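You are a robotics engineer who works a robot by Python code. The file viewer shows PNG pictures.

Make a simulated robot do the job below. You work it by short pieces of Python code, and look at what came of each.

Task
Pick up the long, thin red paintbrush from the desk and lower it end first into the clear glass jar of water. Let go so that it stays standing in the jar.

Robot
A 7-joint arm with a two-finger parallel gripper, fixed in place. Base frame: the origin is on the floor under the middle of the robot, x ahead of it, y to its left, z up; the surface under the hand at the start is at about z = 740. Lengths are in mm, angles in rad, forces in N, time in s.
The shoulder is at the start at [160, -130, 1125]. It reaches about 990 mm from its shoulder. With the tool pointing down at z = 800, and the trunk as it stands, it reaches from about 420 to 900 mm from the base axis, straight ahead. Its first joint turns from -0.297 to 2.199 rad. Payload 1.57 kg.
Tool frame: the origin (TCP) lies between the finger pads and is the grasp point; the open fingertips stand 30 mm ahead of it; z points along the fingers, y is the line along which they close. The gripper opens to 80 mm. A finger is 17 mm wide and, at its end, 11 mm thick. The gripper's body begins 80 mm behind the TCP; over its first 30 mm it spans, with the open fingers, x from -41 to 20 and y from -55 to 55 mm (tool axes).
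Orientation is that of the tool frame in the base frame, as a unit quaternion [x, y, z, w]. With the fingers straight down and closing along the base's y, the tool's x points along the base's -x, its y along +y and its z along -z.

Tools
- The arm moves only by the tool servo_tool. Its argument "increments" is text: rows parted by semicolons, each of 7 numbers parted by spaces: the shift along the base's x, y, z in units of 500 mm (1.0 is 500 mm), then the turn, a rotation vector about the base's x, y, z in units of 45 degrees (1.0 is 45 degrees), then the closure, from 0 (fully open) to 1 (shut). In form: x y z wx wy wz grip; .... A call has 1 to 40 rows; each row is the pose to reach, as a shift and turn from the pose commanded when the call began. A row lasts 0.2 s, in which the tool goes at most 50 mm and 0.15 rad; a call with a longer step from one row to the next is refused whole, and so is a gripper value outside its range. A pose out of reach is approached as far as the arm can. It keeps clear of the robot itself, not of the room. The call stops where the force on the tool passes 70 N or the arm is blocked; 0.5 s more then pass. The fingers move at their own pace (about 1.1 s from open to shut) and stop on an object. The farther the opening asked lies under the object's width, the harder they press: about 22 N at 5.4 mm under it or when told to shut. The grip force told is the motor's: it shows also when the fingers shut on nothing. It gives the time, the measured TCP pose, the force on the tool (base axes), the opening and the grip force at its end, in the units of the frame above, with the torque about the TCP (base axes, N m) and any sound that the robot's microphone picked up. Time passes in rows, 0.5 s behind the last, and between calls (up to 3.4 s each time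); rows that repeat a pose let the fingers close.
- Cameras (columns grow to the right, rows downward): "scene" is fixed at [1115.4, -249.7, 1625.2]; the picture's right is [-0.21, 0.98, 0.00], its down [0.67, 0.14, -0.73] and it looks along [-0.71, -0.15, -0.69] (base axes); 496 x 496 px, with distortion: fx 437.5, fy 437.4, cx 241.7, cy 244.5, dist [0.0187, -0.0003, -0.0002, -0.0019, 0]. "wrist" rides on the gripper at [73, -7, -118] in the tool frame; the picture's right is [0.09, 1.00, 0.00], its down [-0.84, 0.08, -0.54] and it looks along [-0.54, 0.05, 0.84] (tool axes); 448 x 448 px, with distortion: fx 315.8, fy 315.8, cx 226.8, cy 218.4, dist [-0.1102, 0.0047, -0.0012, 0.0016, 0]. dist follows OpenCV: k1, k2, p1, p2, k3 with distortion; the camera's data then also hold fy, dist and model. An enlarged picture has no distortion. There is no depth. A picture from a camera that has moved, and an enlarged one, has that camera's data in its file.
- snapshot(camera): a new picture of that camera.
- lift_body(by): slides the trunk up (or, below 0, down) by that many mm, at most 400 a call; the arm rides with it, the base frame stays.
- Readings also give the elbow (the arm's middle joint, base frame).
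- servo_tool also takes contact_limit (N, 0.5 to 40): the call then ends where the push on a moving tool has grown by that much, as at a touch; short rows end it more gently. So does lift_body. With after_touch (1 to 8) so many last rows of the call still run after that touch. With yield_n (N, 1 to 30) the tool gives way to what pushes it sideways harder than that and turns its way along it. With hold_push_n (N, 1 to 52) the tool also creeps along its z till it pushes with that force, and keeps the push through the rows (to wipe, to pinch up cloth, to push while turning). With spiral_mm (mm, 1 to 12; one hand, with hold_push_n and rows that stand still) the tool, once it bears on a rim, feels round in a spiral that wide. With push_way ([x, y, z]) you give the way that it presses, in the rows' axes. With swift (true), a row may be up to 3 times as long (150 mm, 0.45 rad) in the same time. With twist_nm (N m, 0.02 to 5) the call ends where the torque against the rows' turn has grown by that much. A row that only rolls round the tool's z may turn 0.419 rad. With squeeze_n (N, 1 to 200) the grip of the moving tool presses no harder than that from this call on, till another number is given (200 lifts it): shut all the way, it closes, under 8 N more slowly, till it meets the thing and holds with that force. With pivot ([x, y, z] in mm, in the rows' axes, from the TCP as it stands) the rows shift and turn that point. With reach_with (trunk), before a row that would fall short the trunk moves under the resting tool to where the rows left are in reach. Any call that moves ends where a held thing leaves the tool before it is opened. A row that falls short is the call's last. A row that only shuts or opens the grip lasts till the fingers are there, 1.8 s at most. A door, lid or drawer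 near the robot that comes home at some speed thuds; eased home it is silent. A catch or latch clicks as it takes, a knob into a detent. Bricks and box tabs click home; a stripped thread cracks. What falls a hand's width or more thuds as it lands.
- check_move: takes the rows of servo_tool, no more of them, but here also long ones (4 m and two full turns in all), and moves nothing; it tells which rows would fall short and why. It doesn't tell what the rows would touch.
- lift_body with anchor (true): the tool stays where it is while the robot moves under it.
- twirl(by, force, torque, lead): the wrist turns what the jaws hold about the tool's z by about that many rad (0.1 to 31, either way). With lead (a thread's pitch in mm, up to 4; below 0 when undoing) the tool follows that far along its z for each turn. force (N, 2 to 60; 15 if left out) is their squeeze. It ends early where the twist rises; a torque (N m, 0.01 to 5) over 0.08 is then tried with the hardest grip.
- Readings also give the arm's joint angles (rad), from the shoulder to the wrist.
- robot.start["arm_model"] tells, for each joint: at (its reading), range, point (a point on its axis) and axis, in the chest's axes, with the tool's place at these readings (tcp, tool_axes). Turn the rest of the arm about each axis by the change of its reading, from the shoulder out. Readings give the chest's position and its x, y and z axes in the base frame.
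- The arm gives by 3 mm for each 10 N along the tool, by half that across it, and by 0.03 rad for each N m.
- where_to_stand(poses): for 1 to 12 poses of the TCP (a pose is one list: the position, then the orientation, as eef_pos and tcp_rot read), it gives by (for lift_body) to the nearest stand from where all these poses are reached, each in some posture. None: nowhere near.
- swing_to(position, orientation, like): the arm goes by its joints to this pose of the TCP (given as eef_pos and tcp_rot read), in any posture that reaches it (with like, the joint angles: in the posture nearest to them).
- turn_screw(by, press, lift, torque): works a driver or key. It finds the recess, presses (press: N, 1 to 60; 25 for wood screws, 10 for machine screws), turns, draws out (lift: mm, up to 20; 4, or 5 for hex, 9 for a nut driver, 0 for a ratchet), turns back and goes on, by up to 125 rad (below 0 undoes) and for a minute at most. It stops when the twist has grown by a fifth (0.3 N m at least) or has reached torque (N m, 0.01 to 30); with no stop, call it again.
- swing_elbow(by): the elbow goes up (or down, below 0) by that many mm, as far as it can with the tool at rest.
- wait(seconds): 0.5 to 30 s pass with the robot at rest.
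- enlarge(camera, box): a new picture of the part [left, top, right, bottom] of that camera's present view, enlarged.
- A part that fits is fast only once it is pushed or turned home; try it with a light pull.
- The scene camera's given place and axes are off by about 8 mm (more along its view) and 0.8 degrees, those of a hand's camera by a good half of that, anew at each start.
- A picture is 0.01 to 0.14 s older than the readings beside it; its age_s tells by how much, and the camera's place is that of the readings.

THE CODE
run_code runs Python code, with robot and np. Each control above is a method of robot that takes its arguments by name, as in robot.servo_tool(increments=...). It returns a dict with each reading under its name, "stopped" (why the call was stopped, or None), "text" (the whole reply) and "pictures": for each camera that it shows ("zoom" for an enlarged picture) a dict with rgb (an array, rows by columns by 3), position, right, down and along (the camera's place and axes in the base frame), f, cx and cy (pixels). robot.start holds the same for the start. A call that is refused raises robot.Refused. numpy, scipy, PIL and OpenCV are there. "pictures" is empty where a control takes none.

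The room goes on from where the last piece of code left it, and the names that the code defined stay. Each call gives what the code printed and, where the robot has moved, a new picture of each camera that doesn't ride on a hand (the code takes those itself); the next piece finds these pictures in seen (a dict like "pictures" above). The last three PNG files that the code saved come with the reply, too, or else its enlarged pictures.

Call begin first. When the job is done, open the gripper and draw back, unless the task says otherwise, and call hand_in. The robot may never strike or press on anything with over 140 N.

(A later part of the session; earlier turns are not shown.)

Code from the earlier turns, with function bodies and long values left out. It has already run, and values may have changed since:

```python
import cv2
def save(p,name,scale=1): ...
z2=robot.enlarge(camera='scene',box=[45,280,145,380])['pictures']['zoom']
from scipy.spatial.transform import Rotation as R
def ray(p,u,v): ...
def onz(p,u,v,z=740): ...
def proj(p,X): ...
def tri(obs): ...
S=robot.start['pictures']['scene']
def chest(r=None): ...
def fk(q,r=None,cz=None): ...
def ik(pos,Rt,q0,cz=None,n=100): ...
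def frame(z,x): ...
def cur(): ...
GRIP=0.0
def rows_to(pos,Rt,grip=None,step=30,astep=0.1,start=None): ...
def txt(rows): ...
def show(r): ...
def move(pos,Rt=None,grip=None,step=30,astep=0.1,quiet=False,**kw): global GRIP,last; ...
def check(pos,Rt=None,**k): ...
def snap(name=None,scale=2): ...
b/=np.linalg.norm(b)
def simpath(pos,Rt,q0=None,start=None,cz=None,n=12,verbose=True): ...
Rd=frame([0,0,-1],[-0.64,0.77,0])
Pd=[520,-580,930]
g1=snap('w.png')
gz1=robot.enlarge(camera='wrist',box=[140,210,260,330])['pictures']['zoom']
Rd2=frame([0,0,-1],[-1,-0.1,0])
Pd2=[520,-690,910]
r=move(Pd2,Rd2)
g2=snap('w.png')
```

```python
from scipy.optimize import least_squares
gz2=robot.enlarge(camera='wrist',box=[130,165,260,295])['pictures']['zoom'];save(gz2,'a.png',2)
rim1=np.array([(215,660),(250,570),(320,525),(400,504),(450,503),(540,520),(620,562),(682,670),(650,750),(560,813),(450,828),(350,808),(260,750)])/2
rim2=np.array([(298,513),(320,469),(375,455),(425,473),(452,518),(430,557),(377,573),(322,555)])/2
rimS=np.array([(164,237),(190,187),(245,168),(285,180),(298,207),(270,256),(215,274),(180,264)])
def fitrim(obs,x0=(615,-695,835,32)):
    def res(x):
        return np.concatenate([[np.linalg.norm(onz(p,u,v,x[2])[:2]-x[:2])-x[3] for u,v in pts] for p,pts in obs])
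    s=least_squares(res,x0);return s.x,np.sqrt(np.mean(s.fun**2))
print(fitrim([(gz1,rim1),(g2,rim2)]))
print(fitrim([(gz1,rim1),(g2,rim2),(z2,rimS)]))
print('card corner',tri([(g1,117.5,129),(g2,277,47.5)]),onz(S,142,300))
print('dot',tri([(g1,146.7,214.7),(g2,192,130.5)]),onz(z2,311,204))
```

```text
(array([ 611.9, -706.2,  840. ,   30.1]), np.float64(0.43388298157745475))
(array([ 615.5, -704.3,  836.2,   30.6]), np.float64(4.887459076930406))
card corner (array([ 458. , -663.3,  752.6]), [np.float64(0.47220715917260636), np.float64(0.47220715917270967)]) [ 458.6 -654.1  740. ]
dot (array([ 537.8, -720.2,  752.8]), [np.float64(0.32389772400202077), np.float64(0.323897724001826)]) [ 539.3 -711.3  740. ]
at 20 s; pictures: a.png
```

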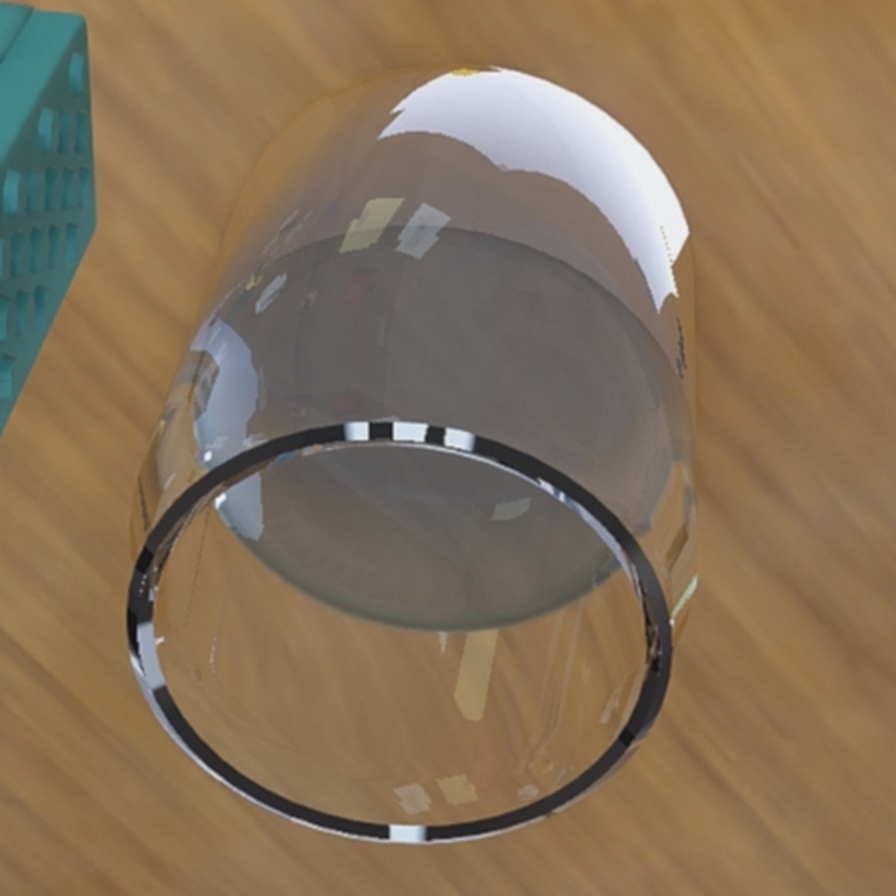

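```python
views=[g1,g2]
poses={}
def snapv(name=None):
    p=snap(name);p['pose']=cur();views.append(p);return p
r=move([420,-620,880],frame([0,0,-1],[-0.7,0.7,0]),quiet=True);v3=snapv('a.png')
r=move([300,-600,870],frame([0,0,-1],[-0.2,1,0]),quiet=True);v4=snapv('b.png')
Rg=frame([0,0,-1],b)
q_=simpath([160,-610,850],Rg)
r=move([160,-610,850],Rg);v5=snapv('c.png')
```

```text
3 [1.16, 0.27, -0.23, 1.74, 0.06, 1.14, 0.16] 0.0 elbow [210.0, -265.0, 1203.0] wrist [267.0, -601.0, 1090.0]
6 [1.19, 0.27, -0.28, 1.76, 0.08, 1.13, 0.26] 0.0 elbow [203.0, -266.0, 1204.0] wrist [231.0, -604.0, 1085.0]
9 [1.22, 0.27, -0.33, 1.77, 0.1, 1.11, 0.37] 0.0 elbow [197.0, -269.0, 1203.0] wrist [196.0, -607.0, 1080.0]
12 [1.26, 0.28, -0.38, 1.78, 0.12, 1.1, 0.47] 0.0 elbow [192.0, -275.0, 1201.0] wrist [160.0, -610.0, 1075.0]
{'stopped': None, 't': 26.2, 'eef_pos': [159.5, -611.5, 850.3], 'tcp_rot': [0.881, 0.473, -0.002, -0.002], 'wrist_force': [-0.8, -0.1, 0.0], 'torque': [-0.02, -0.03, 0.02], 'opening': 80.0, 'grasp_force': 0.1, 'joint angles': [1.25, 0.29, -0.394, 1.772, 0.117, 1.108, 0.476], 'elbow': [195.3, -278.2, 1200.2], 'chest position': [161.2, 0.6, 824.6]}
at 26 s; pictures: scene, a.png, b.png, c.png
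```

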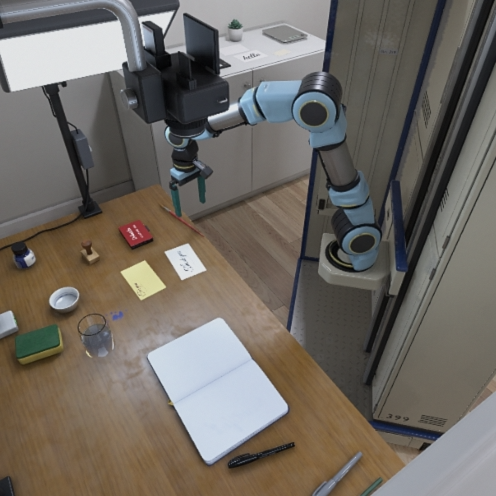

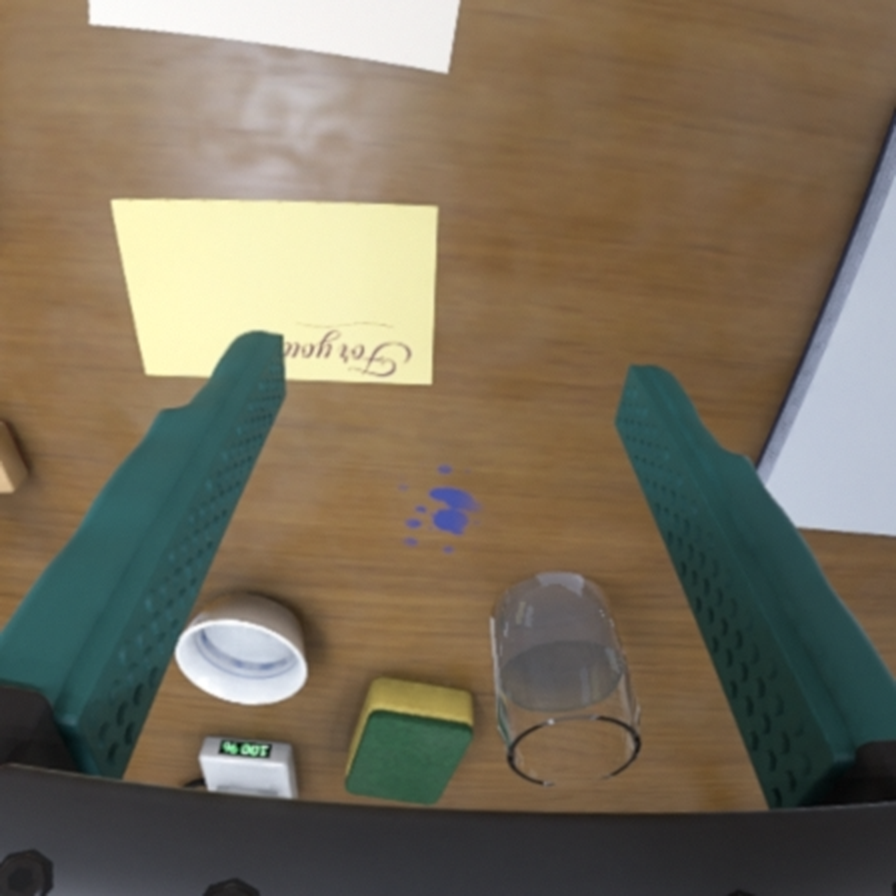

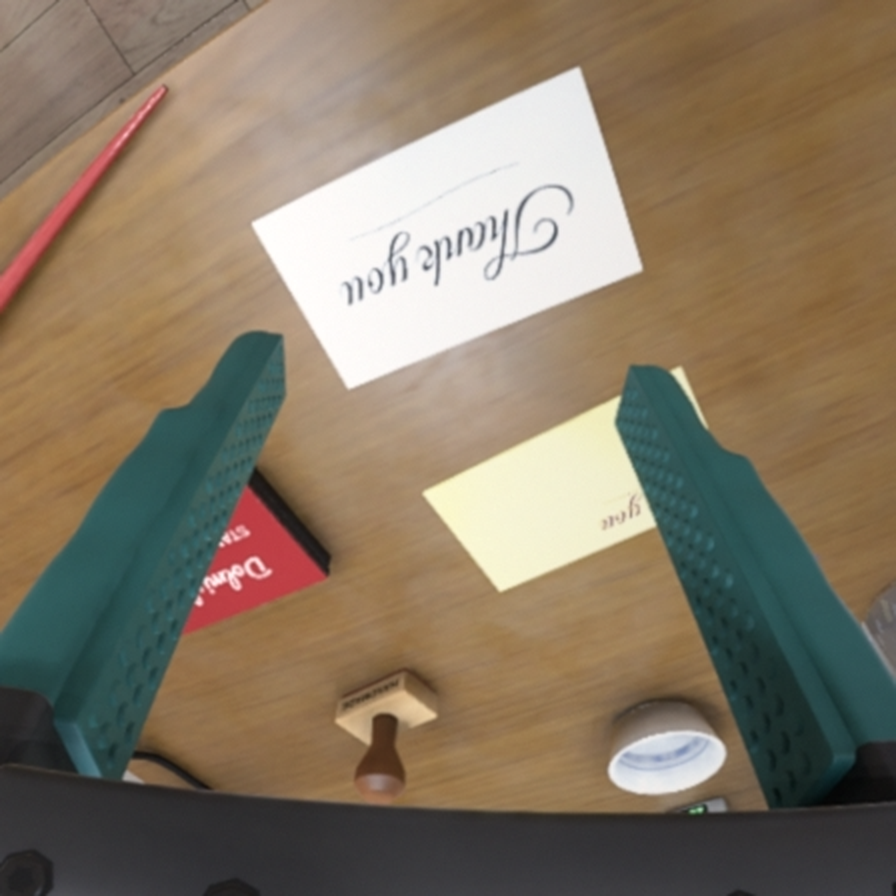

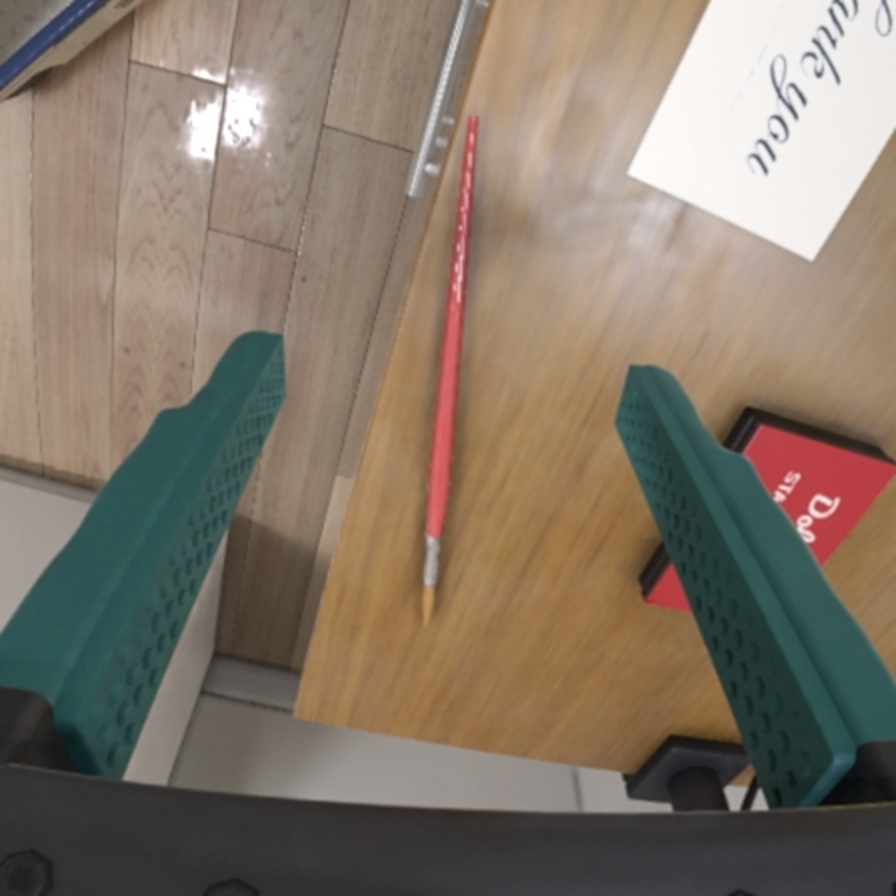

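```python
def camR(p): return np.c_[p['right'],p['down'],p['along']]
# nominal mount in the tool frame
pp,RR=v5['pose']
Mt=RR.T@(v5['position']-pp);MR=RR.T@camR(v5)
print(Mt,np.round(MR,3).tolist())
def corr(p,c):
    Rc=camR(p);o=dict(p)
    o['position']=p['position']+Rc@c[:3]
    Rn=Rc@R.from_rotvec(c[3:6]).as_matrix()
    o['right'],o['down'],o['along']=Rn.T
    return o
def sub(p,uv):
    g=cv2.cvtColor(p['rgb'].astype(np.uint8),cv2.COLOR_RGB2GRAY)
    x=np.array([[uv]],np.float32)/2-0.25
    y=cv2.cornerSubPix(g,x.copy(),(4,4),(-1,-1),(3,40,0.01))[0,0]
    return y if np.linalg.norm(y-x[0,0])<1.5 else x[0,0]
h=lambda uv:np.array(uv)/2-0.25
tr=[[(g1,(235,258)),(g2,(554,95)),(v3,(432,384))],[(g1,(203,84)),(v3,(438,206)),(v4,(682,366))],[(v3,(110,199)),(v4,(422,492))],[(v3,(146,375)),(v4,(500,591))],
[(v3,(448,73)),(v4,(643,270))],[(v3,(89,24)),(v4,(348,389)),(v5,(812,261))],[(v4,(251,222)),(v5,(627,174))]]
tr=[[(p,sub(p,uv)) for p,uv in t] for t in tr]
tr+=[[(p,h(uv)) for p,uv in t] for t in [[(g1,(293,429)),(g2,(384,261)),(v3,(448,549))],[(g2,(473,181)),(v3,(445,469))],[(g2,(362,218)),(v3,(411,542))],[(g2,(386,203)),(v3,(413,523))]]]
for t in tr: print(tri([(p,*uv) for p,uv in t]))
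toolcam=dict(v5);toolcam['position']=Mt;toolcam['right'],toolcam['down'],toolcam['along']=MR.T
ft=[h((283,335)),h((286,395)),h((631,365)),h((615,422))]
for uv in ft: print('tip',onz(toolcam,*uv,30))
def res(x,wf=1.0):
    c=x[:6];out=[]
    for i,t in enumerate(tr):
        X=np.r_[x[8+2*i:10+2*i],x[6]]
        for p,uv in t: out+=list(proj(corr(p,c),X)-uv)
    a=x[7]
    for X,uv in zip([(a,-40,30),(-a,-40,30),(a,40,30),(-a,40,30)],ft): out+=list(wf*(proj(corr(toolcam,c),X)-uv))
    out+=list(c[:3]/4*0.5)+list(c[3:]/0.008*0.5)
    return np.array(out)
x0=np.r_[np.zeros(6),750,7,np.concatenate([tri([(p,*uv) for p,uv in t])[0][:2] for t in tr])]
for wf in (0.01,1.0):
    s=least_squares(res,x0,kwargs=dict(wf=wf),x_scale='jac');print(wf,np.round(s.x[:8],4).tolist(),np.sqrt(np.mean(s.fun**2)))
CC=s.x[:6];ZD=s.x[6]
print(s.fun)
```

```text
[  73.3   -8.5 -117.6] [[0.091, -0.837, -0.54], [0.996, 0.076, 0.048], [0.001, -0.542, 0.841]]
(array([ 457.6, -663.5,  752.2]), [np.float64(0.7695824304563905), np.float64(0.5466512344239461), np.float64(0.25392387571952835)])
(array([ 401.2, -610.8,  755.3]), [np.float64(0.31684042593433825), np.float64(0.8490921827483009), np.float64(0.5756650484083524)])
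(array([ 316.2, -704.4,  756.2]), [np.float64(0.4211176928905896), np.float64(0.4211176928903205)])
(array([ 371.6, -754.3,  757.7]), [np.float64(0.4794810096797021), np.float64(0.479481009679629)])
(array([ 368. , -578.9,  755.1]), [np.float64(0.5442501764031519), np.float64(0.5442501764032865)])
(array([ 272.6, -660.7,  756.1]), [np.float64(0.6986762296001209), np.float64(0.13259895653239384), np.float64(0.6999408174257956)])
(array([ 224. , -603.2,  756.3]), [np.float64(0.09251848935254599), np.float64(0.0925184893525913)])
(array([ 537.4, -720.3,  753. ]), [np.float64(0.7140258785936905), np.float64(0.5177747438101349), np.float64(0.2107548554966241)])
(array([ 497.1, -688.4,  752.6]), [np.float64(0.009497805957968253), np.float64(0.009497805957830483)])
(array([ 521. , -732.1,  753.3]), [np.float64(0.4137380662197111), np.float64(0.4137380662200039)])
(array([ 512.8, -723. ,  752.5]), [np.float64(0.05562794688938959), np.float64(0.05562794688934636)])
tip [  5.5 -46.1  30. ]
tip [-12.1 -46.2  30. ]
tip [ 5.1 44.  30. ]
tip [-12.4  43.7  30. ]
0.01 [0.7757, 1.3866, 1.6761, 0.002, 0.0013, -0.0017, 753.6979, 8.2589] 0.2283152220234906
1.0 [1.0383, -1.9615, 15.9584, 0.0171, 0.0034, -0.0047, 737.7894, 7.7923] 0.4799772592135582
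[ 0.3 -0.2 -0.5  0.   0.  -0.4  0.4  0.7 -0.  -0.3 -0.4 -0.4  0.4 -0.1
 -0.3  0.3  0.3 -0.3 -0.1  0.5 -0.1  0.3 -0.1 -0.4  0.   0.1 -1.2 -0.3
  0.9 -0.4 -1.1 -0.2  0.9 -0.4  0.   0.1  0.1 -0.3  0.2  0.3 -0.3 -0.
  0.2 -0.3  0.1  0.3 -0.4 -0.1  0.1 -0.1 -0.   0.2  0.8  0.   0.6  0.1
 -0.7  0.3 -0.2  0.4  0.1 -0.2  2.   1.1  0.2 -0.3]
at 26 s; pictures: none, as the robot has not moved
```

```python
s=least_squares(res,x0,kwargs=dict(wf=0.01),x_scale='jac');CC=s.x[:6];ZD=s.x[6]
c5=corr(v5,CC)
for n,uv in dict(end=(474,117),ferr=(434,537),br=(429,587),tip=(427,626),mid=(451,350)).items(): print(n,onz(c5,*h(uv),ZD+4))
print(tri([(corr(v4,CC),*h((165,87))),(c5,*h((474,117)))]))
bz=robot.enlarge(camera='wrist',box=[90,45,370,325])['pictures']['zoom'];save(bz,'a.png',2)
bz2=robot.enlarge(camera='wrist',box=[160,120,290,250])['pictures']['zoom'];save(bz2,'b.png',2)
```

```text
end [ 188.4 -567.1  757.7]
ferr [  95.9 -708.   757.7]
br [  78.5 -734.3  757.7]
tip [  64.  -757.8  757.7]
mid [ 145.3 -632.5  757.7]
(array([ 188.2, -567.3,  752.4]), [np.float64(0.2751682210789625), np.float64(0.27516822107911315)])
at 26 s; pictures: a.png, b.png
```

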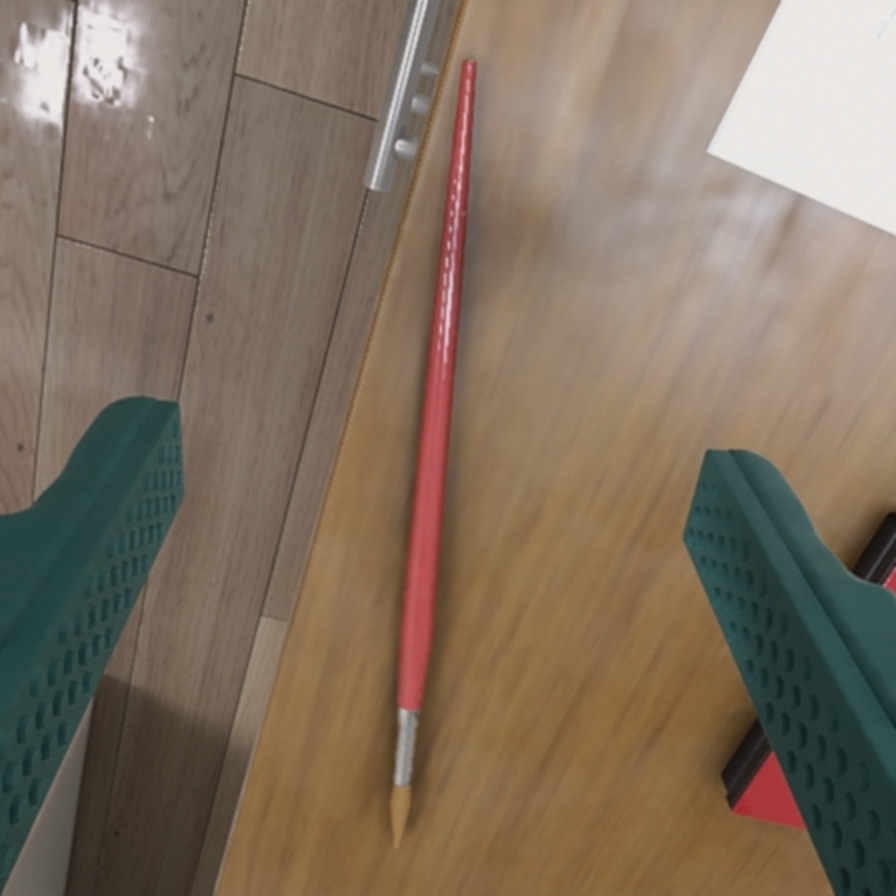

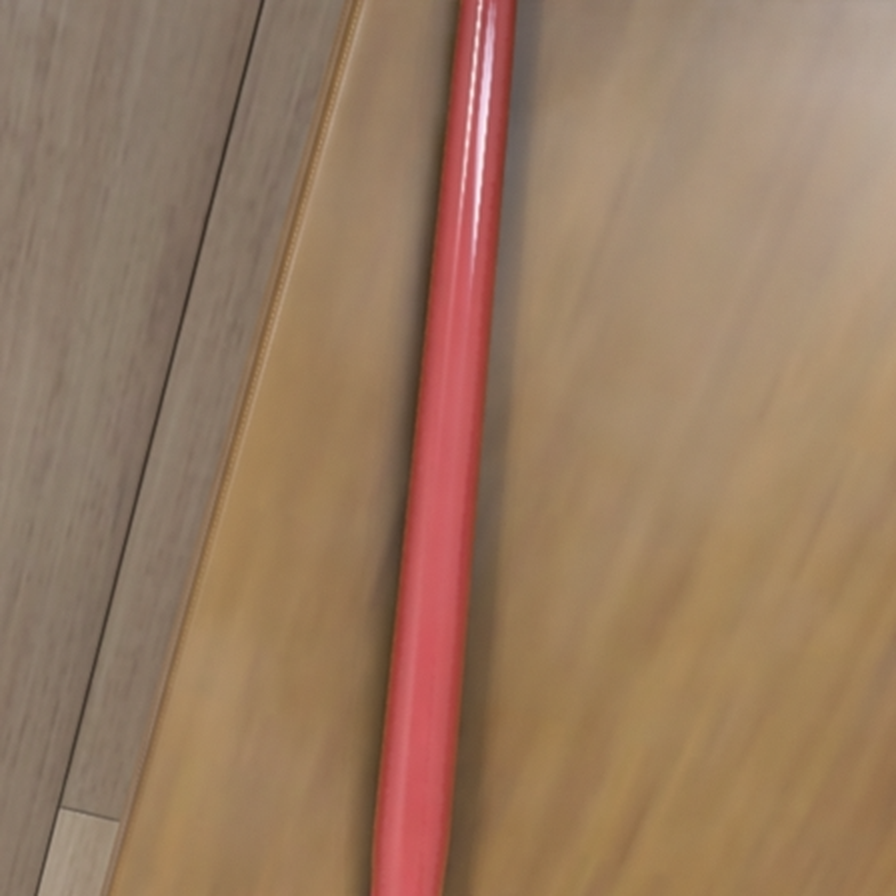

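```python
tip=np.array([64,-757.8]);end=np.array([188.3,-567.2]);b=np.r_[(end-tip)/np.linalg.norm(end-tip),0]
G=np.r_[tip+140*b[:2],0];Rg=frame([0,0,-1],b)
r=move(G+[0,0,810],Rg,grip=0.6,step=15)
r=robot.wait(seconds=0.6);last=r;show(r)
v6=snapv('a.png')
c6=corr(v6,CC)
```

```text
{'stopped': None, 't': 27.3, 'eef_pos': [141.5, -639.5, 808.4], 'tcp_rot': [0.879, 0.477, 0.001, 0.001], 'wrist_force': [0.3, 0.9, 0.6], 'torque': [0.04, 0.02, 0.04], 'opening': 31.7, 'grasp_force': 0.1, 'joint angles': [1.312, 0.396, -0.386, 1.742, 0.173, 1.033, 0.389], 'elbow': [194.5, -316.8, 1182.3], 'chest position': [161.2, 0.6, 824.6]}
{'stopped': None, 't': 28.0, 'eef_pos': [141.4, -639.2, 808.7], 'tcp_rot': [0.879, 0.477, 0.0, 0.001], 'wrist_force': [1.1, 0.1, -0.5], 'torque': [0.03, 0.0, 0.0], 'opening': 31.7, 'grasp_force': 0.1, 'joint angles': [1.311, 0.396, -0.387, 1.744, 0.171, 1.033, 0.389], 'elbow': [195.0, -313.9, 1186.0], 'chest position': [161.2, 0.6, 824.6]}
at 28 s; pictures: scene, a.png
```

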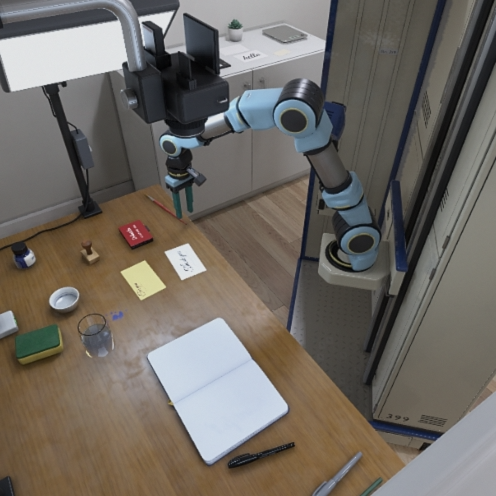

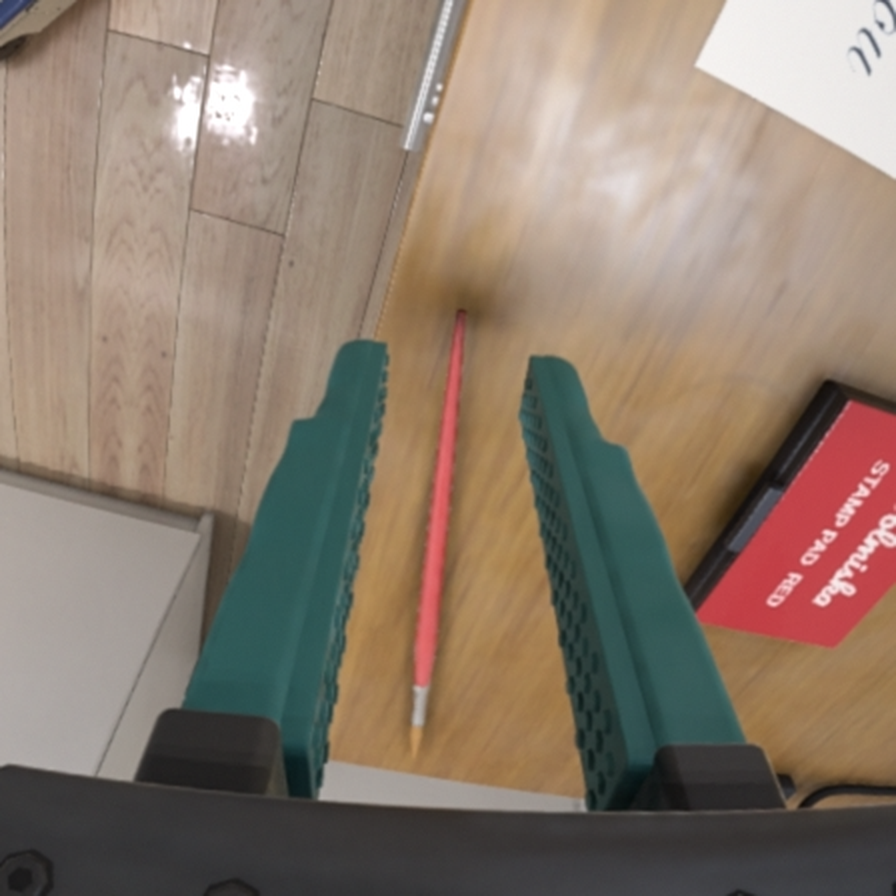

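```python
for n,uv in dict(end=(461,311),ferr=(422,686),br=(417,725),tip=(413,757)).items(): print(n,onz(c6,*h(uv),ZD+3))
print('card corner',onz(c6,*h((695,65)),ZD),onz(c5,*h((627,174)),ZD))
r=robot.wait(seconds=2);last=r;print(r['text'])
v7=snapv('a.png')
zz=robot.enlarge(camera='scene',box=[125,160,225,260])['pictures']['zoom'];save(zz,'b.png',2)
```

```text
end [ 144.5 -635.6  756.7]
ferr [  50.4 -779.9  756.7]
br [  33.4 -805.3  756.7]
tip [  17.5 -829.   756.7]
card corner [ 224.7 -605.6  753.7] [ 224.3 -605.6  753.7]
t: 30.0
eef_pos: [141.4, -639.2, 808.7]
tcp_rot: [0.879, 0.477, 0.0, 0.001]
wrist_force: [-1.0, 1.0, -0.9]
mean force: [0.08, -0.04, -0.09]
torque: [0.03, 0.0, 0.0]
opening: 31.7
grasp_force: 0.0
joint angles: [1.311, 0.396, -0.387, 1.744, 0.171, 1.033, 0.389]
elbow: [195.0, -313.9, 1186.0]
trunk travel left (down, up): [-400.0, 390.0]
chest position: [161.2, 0.6, 824.6]
chest axes: [[1.0, 0.0, -0.0002], [0.0, 1.0, 0.0004], [0.0002, -0.0004, 1.0]]
at 30 s; pictures: scene, a.png, b.png
```

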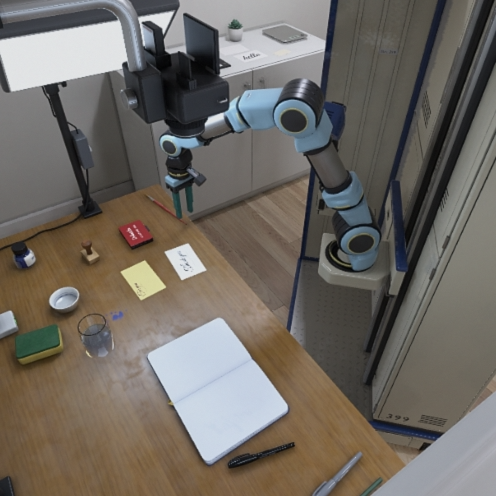

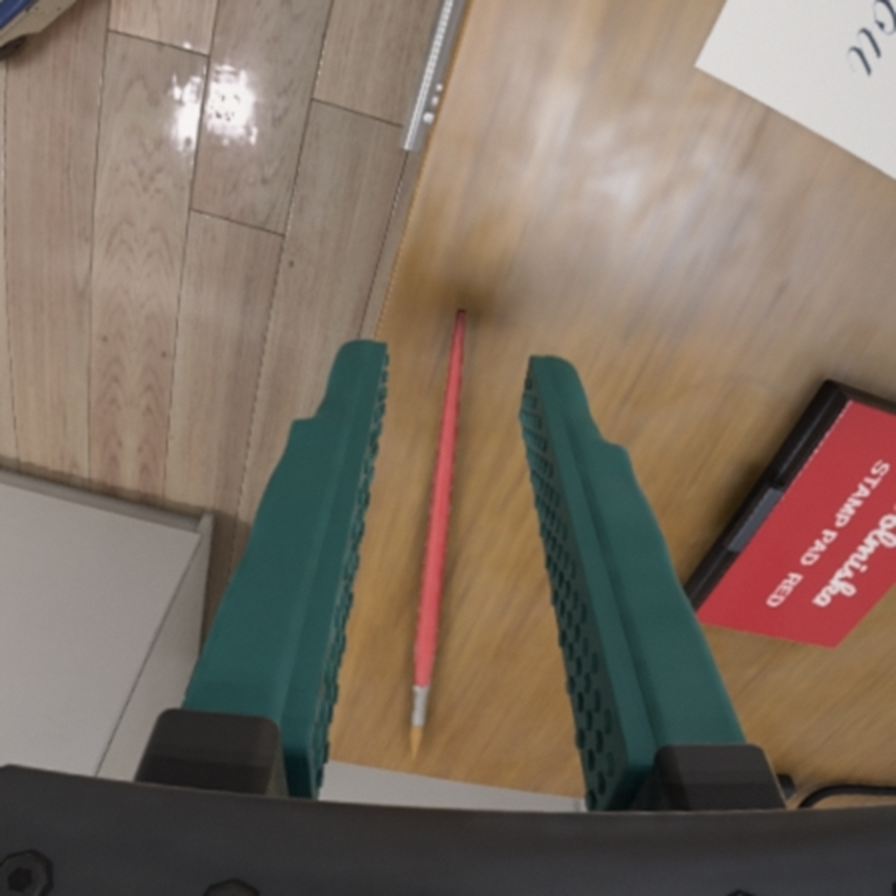

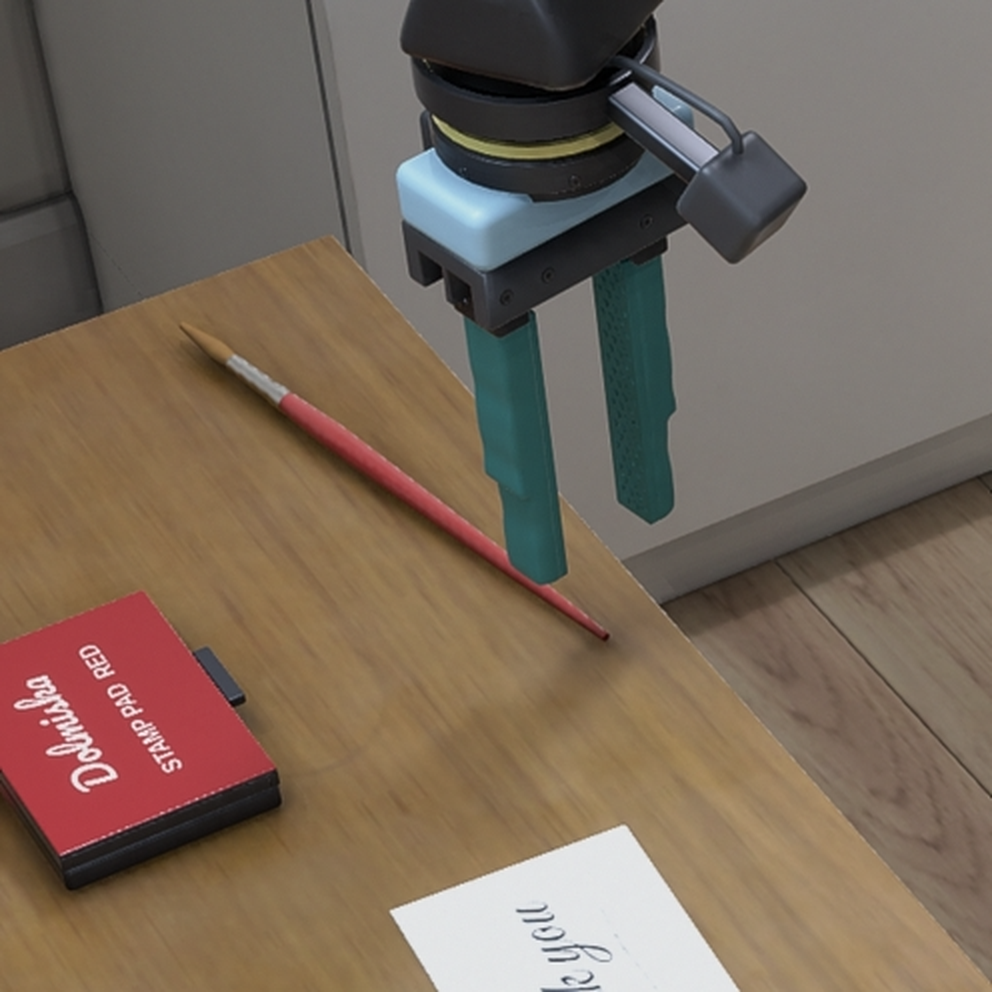

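```python
end=np.array([144.5,-635.6]);b=np.r_[end-np.array([50.4,-779.9]),0];b/=np.linalg.norm(b)
G=np.r_[end-88*b[:2],0];Rg=frame([0,0,-1],b);print(G,b)
r=move(G+[0,0,806],Rg,step=15)
v8=snapv('a.png');c8=corr(v8,CC)
```

```text
[  96.4 -709.3    0. ] [0.5 0.8 0. ]
{'stopped': None, 't': 31.9, 'eef_pos': [95.4, -709.9, 807.6], 'tcp_rot': [0.879, 0.477, 0.001, -0.001], 'wrist_force': [-0.7, -0.5, -1.3], 'torque': [-0.01, 0.03, 0.01], 'opening': 31.7, 'grasp_force': 0.2, 'joint angles': [1.433, 0.574, -0.379, 1.463, 0.223, 1.15, 0.3], 'elbow': [178.6, -379.7, 1143.4], 'chest position': [161.1, 0.5, 824.6]}
at 32 s; pictures: scene, a.png
```

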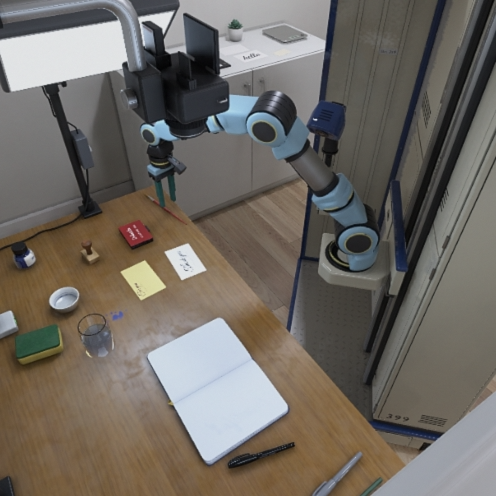

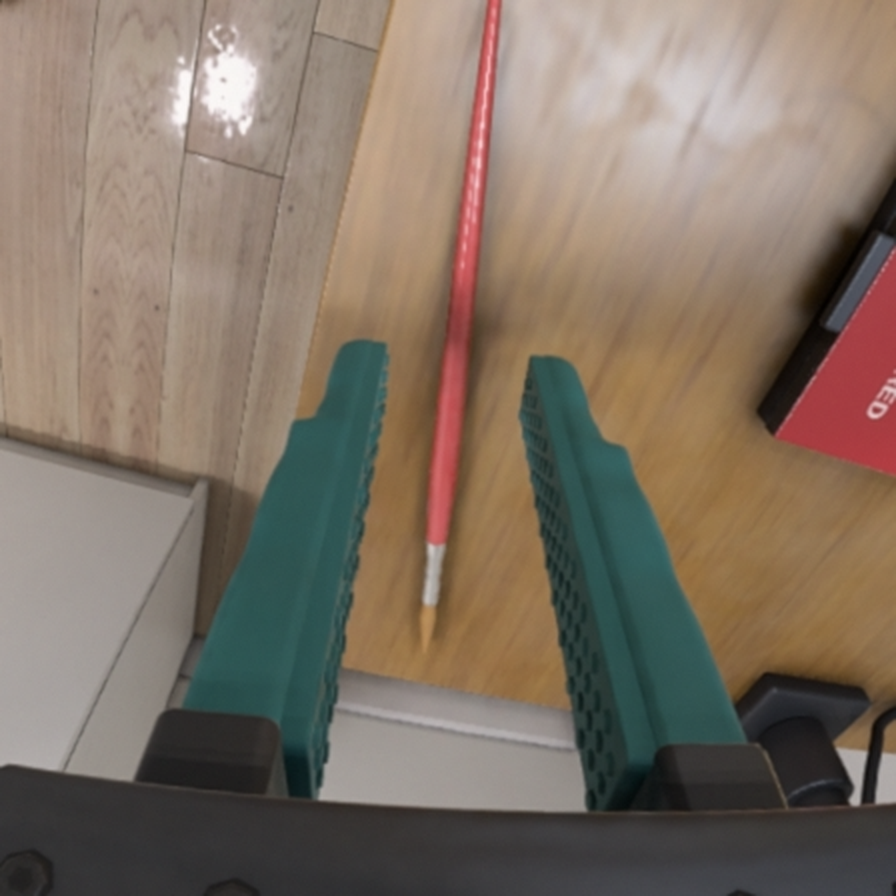

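```python
pp,RR=cur()
for n,uv in dict(a=(493,10),m=(459,330),ferr=(436,544),br=(430,604),tip=(425,652)).items():
    X=onz(c8,*h(uv),ZD+4);print(n,X,RR.T@(X-pp))
print(tri([(c6,*h((422,686))),(c8,*h((436,544)))]))
r=move(G+[0,0,792],Rg,step=8,contact_limit=4)
if not r['stopped']:
    r=move(G+[0,0,768],Rg,step=1.0,contact_limit=3)
print(r['text'])
v9=snapv('a.png')
```

```text
a [ 141.1 -644.5  757.7] [79.6  2.7 50.1]
m [  98.2 -710.8  757.7] [ 0.7  2.9 49.9]
ferr [  54.1 -778.4  757.7] [-80.1   2.7  49.7]
br [  37.5 -804.2  757.7] [-110.8    2.8   49.6]
tip [  21.9 -828.1  757.7] [-139.3    2.8   49.5]
(array([  55. , -774.5,  761.8]), [np.float64(1.1345773030387099), np.float64(1.134577303038715)])
{'stopped': None, 't': 33.2, 'eef_pos': [95.8, -711.1, 790.9], 'tcp_rot': [0.879, 0.477, 0.001, -0.001], 'wrist_force': [0.1, 0.5, -0.3], 'torque': [0.01, -0.03, 0.0], 'opening': 31.7, 'grasp_force': 0.0, 'joint angles': [1.435, 0.588, -0.375, 1.485, 0.23, 1.112, 0.295], 'elbow': [179.2, -380.9, 1143.0], 'chest position': [161.1, 0.5, 824.6]}
{'stopped': "stopped in row 24: the force on the tool changed by as much as was asked; the commanded pose now lies on the row's line, as far along as the tool got", 't': 38.4, 'eef_pos': [96.1, -708.9, 769.7], 'tcp_rot': [0.879, 0.477, 0.001, -0.001], 'wrist_force': [0.2, -0.3, -0.6], 'torque': [-0.01, -0.02, -0.01], 'opening': 31.7, 'grasp_force': 0.1, 'joint angles': [1.433, 0.604, -0.37, 1.52, 0.237, 1.061, 0.288], 'elbow': [183.9, -388.4, 1139.4], 'chest position': [161.1, 0.5, 824.6]}
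t: 38.4
eef_pos: [96.1, -708.9, 769.7]
tcp_rot: [0.879, 0.477, 0.001, -0.001]
wrist_force: [0.2, -0.3, -0.6]
torque: [-0.01, -0.02, -0.01]
opening: 31.7
grasp_force: 0.1
joint angles: [1.433, 0.604, -0.37, 1.52, 0.237, 1.061, 0.288]
elbow: [183.9, -388.4, 1139.4]
joints allow a turn about the tool's z of: [3.316, -3.84]
trunk travel left (down, up): [-401.0, 389.0]
chest position: [161.1, 0.5, 824.6]
chest axes: [[1.0, 0.0, -0.0002], [0.0, 1.0, 0.0005], [0.0002, -0.0005, 1.0]]
stopped in row 24: the force on the tool changed by as much as was asked; the commanded pose now lies on the row's line, as far along as the tool got
at 38 s; pictures: scene, a.png
```

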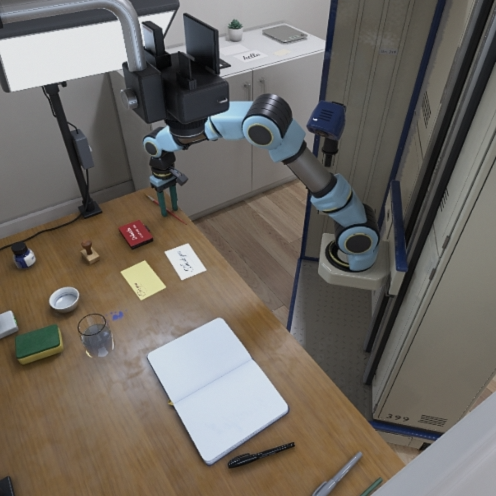

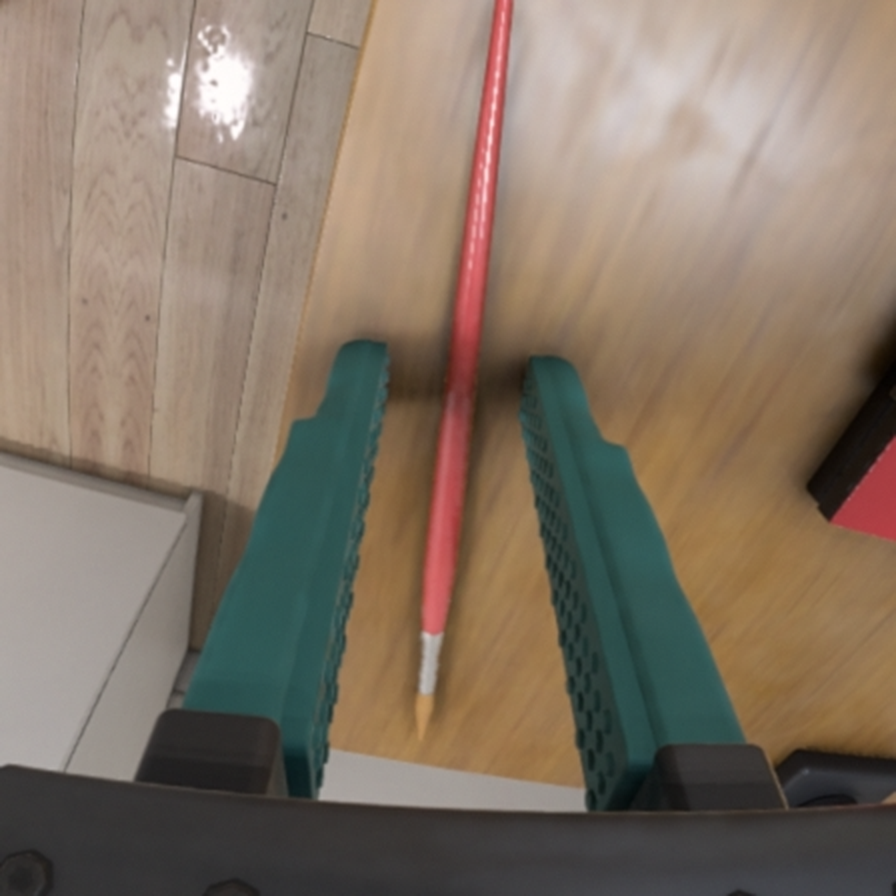

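```python
pp,RR=cur()
r=move(pp+[0,0,-4],Rg,step=0.5,contact_limit=5)
r=robot.wait(seconds=0.6);last=r;print(r['eef_pos'],r['mean force'] if 'mean force' in r else r['text'])
def res2(x):
    o=res(x,1.0);o[-6:-3]*=0.3
    return np.r_[o,(x[6]-740.3)*3]
s=least_squares(res2,x0,x_scale='jac');print(np.round(s.x[:8],4).tolist(),np.sqrt(np.mean(s.fun**2)))
CC=s.x[:6];ZD=740
print(fitrim([(corr(gz1,CC),rim1),(corr(g2,CC),rim2)]))
c9=corr(v9,CC);pp,RR=v9['pose']
for n,uv in dict(a=(504,10),m=(461,380),ferr=(432,632),br=(426,694),tip=(421,742)).items():
    X=onz(c9,*h(uv),ZD+4);print(n,X,RR.T@(X-pp))
```

```text
{'stopped': "stopped in row 4: the force on the tool changed by as much as was asked; the commanded pose now lies on the row's line, as far along as the tool got", 't': 39.8, 'eef_pos': [96.1, -709.0, 769.7], 'tcp_rot': [0.879, 0.477, 0.001, -0.001], 'wrist_force': [0.6, 0.7, 0.4], 'torque': [-0.01, 0.03, -0.02], 'opening': 31.7, 'grasp_force': 0.1, 'joint angles': [1.433, 0.604, -0.37, 1.52, 0.237, 1.063, 0.288], 'elbow': [183.9, -388.4, 1139.4], 'chest position': [161.1, 0.5, 824.6]}
[96.0, -708.4, 769.9] [0.0, -0.25, 0.14]
[1.2609, -2.2792, 14.4982, 0.0137, 0.0023, -0.0041, 740.0843, 7.8783] 0.4996185579786177
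(array([ 613.1, -703.8,  827. ,   29.4]), np.float64(0.6328920417736662))
a [ 141.  -644.9  744. ] [78.1  2.8 25.9]
m [ 100.8 -706.9  744. ] [ 4.1  2.8 25.7]
ferr [  53.9 -778.9  744. ] [-81.8   2.8  25.5]
br [  37.2 -805.4  744. ] [-113.1    3.2   25.4]
tip [  21.5 -829.9  744. ] [-142.2    3.4   25.3]
at 40 s; pictures: scene
```

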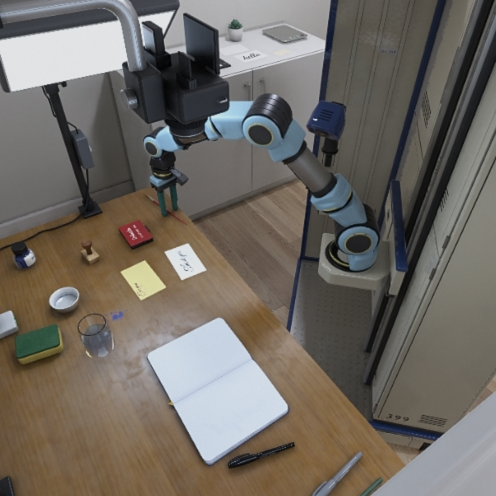

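```python
pp,RR=cur()
Pg=pp+RR[:,1]*1.2;Pg[2]=770.7
r=move(Pg,Rg,step=1)
def grip(g,n=6,**kw):
    global last,GRIP
    g0=GRIP
    rows=[np.r_[np.zeros(6),g0+(g-g0)*min(1,(k+1)/n)] for k in range(n+3)]
    GRIP=g;r=robot.servo_tool(increments=txt(rows),**kw);last=r;show(r);return r
r=grip(1.0,n=6,squeeze_n=18)
v10=snapv('a.png')
```

```text
{'stopped': None, 't': 41.3, 'eef_pos': [97.7, -709.0, 770.2], 'tcp_rot': [0.879, 0.477, 0.001, 0.0], 'wrist_force': [-0.5, 0.8, 0.6], 'torque': [0.01, 0.0, 0.0], 'opening': 31.7, 'grasp_force': 0.1, 'joint angles': [1.431, 0.604, -0.37, 1.518, 0.237, 1.065, 0.29], 'elbow': [183.9, -388.4, 1139.4], 'chest position': [161.1, 0.5, 824.6]}
{'stopped': None, 't': 44.0, 'eef_pos': [98.1, -709.2, 770.5], 'tcp_rot': [0.879, 0.477, 0.0, 0.001], 'wrist_force': [-0.3, 0.2, 0.5], 'torque': [0.0, -0.04, 0.03], 'opening': 6.1, 'grasp_force': 18.5, 'joint angles': [1.431, 0.602, -0.37, 1.52, 0.239, 1.061, 0.29], 'elbow': [183.9, -388.4, 1139.4], 'chest position': [161.1, 0.5, 824.6]}
at 44 s; pictures: scene, a.png
```

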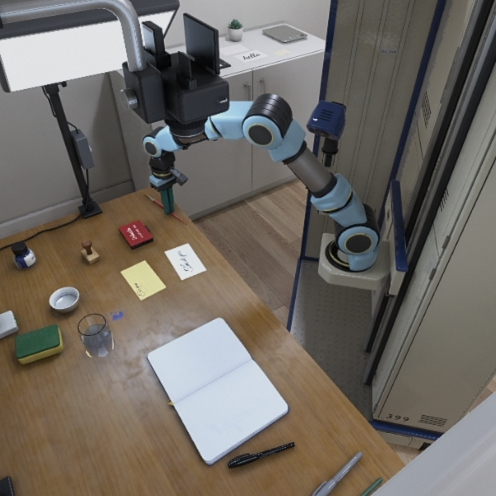

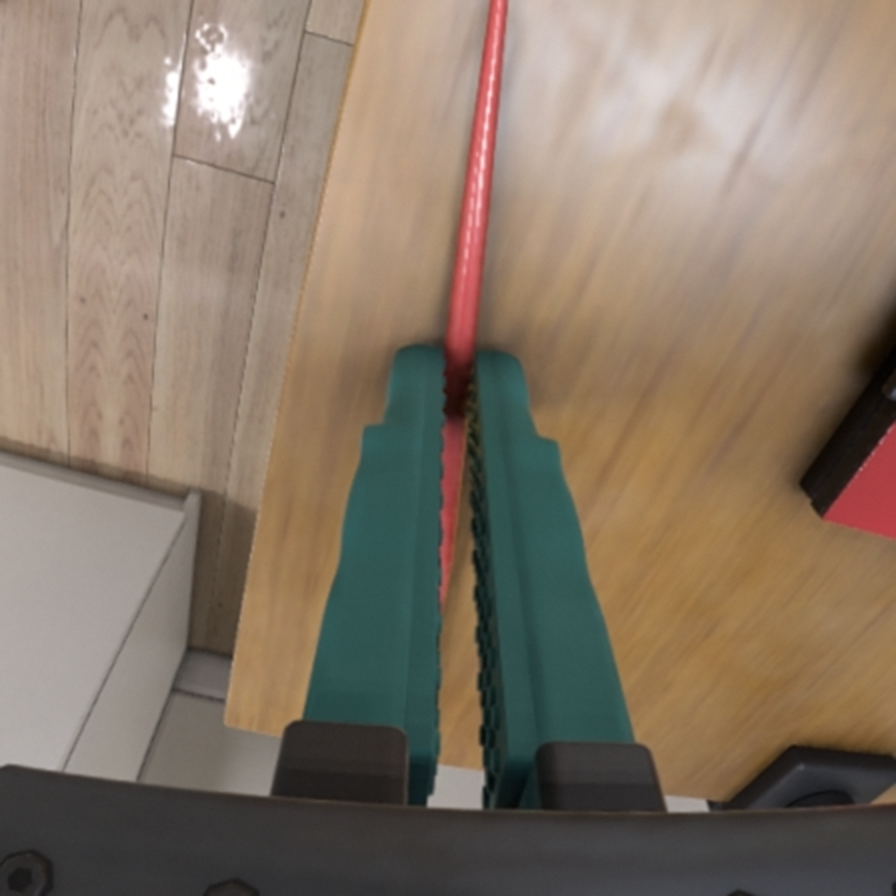

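```python
pp,RR=cur()
r=move(pp+[0,0,15],Rg,step=4,quiet=True)
r=move(pp+[0,0,65],Rg,step=10)
v11=snapv('a.png')
zz=robot.enlarge(camera='scene',box=[110,135,220,245])['pictures']['zoom'];save(zz,'b.png',2)
```

```text
{'stopped': None, 't': 46.8, 'eef_pos': [97.7, -711.6, 836.0], 'tcp_rot': [0.88, 0.476, -0.003, -0.003], 'wrist_force': [-0.3, -0.4, 0.4], 'torque': [0.03, 0.03, 0.01], 'opening': 6.1, 'grasp_force': 18.2, 'joint angles': [1.419, 0.553, -0.391, 1.415, 0.206, 1.215, 0.321], 'elbow': [182.3, -371.5, 1150.7], 'chest position': [160.5, 0.5, 825.4]}
at 47 s; pictures: scene, a.png, b.png
```

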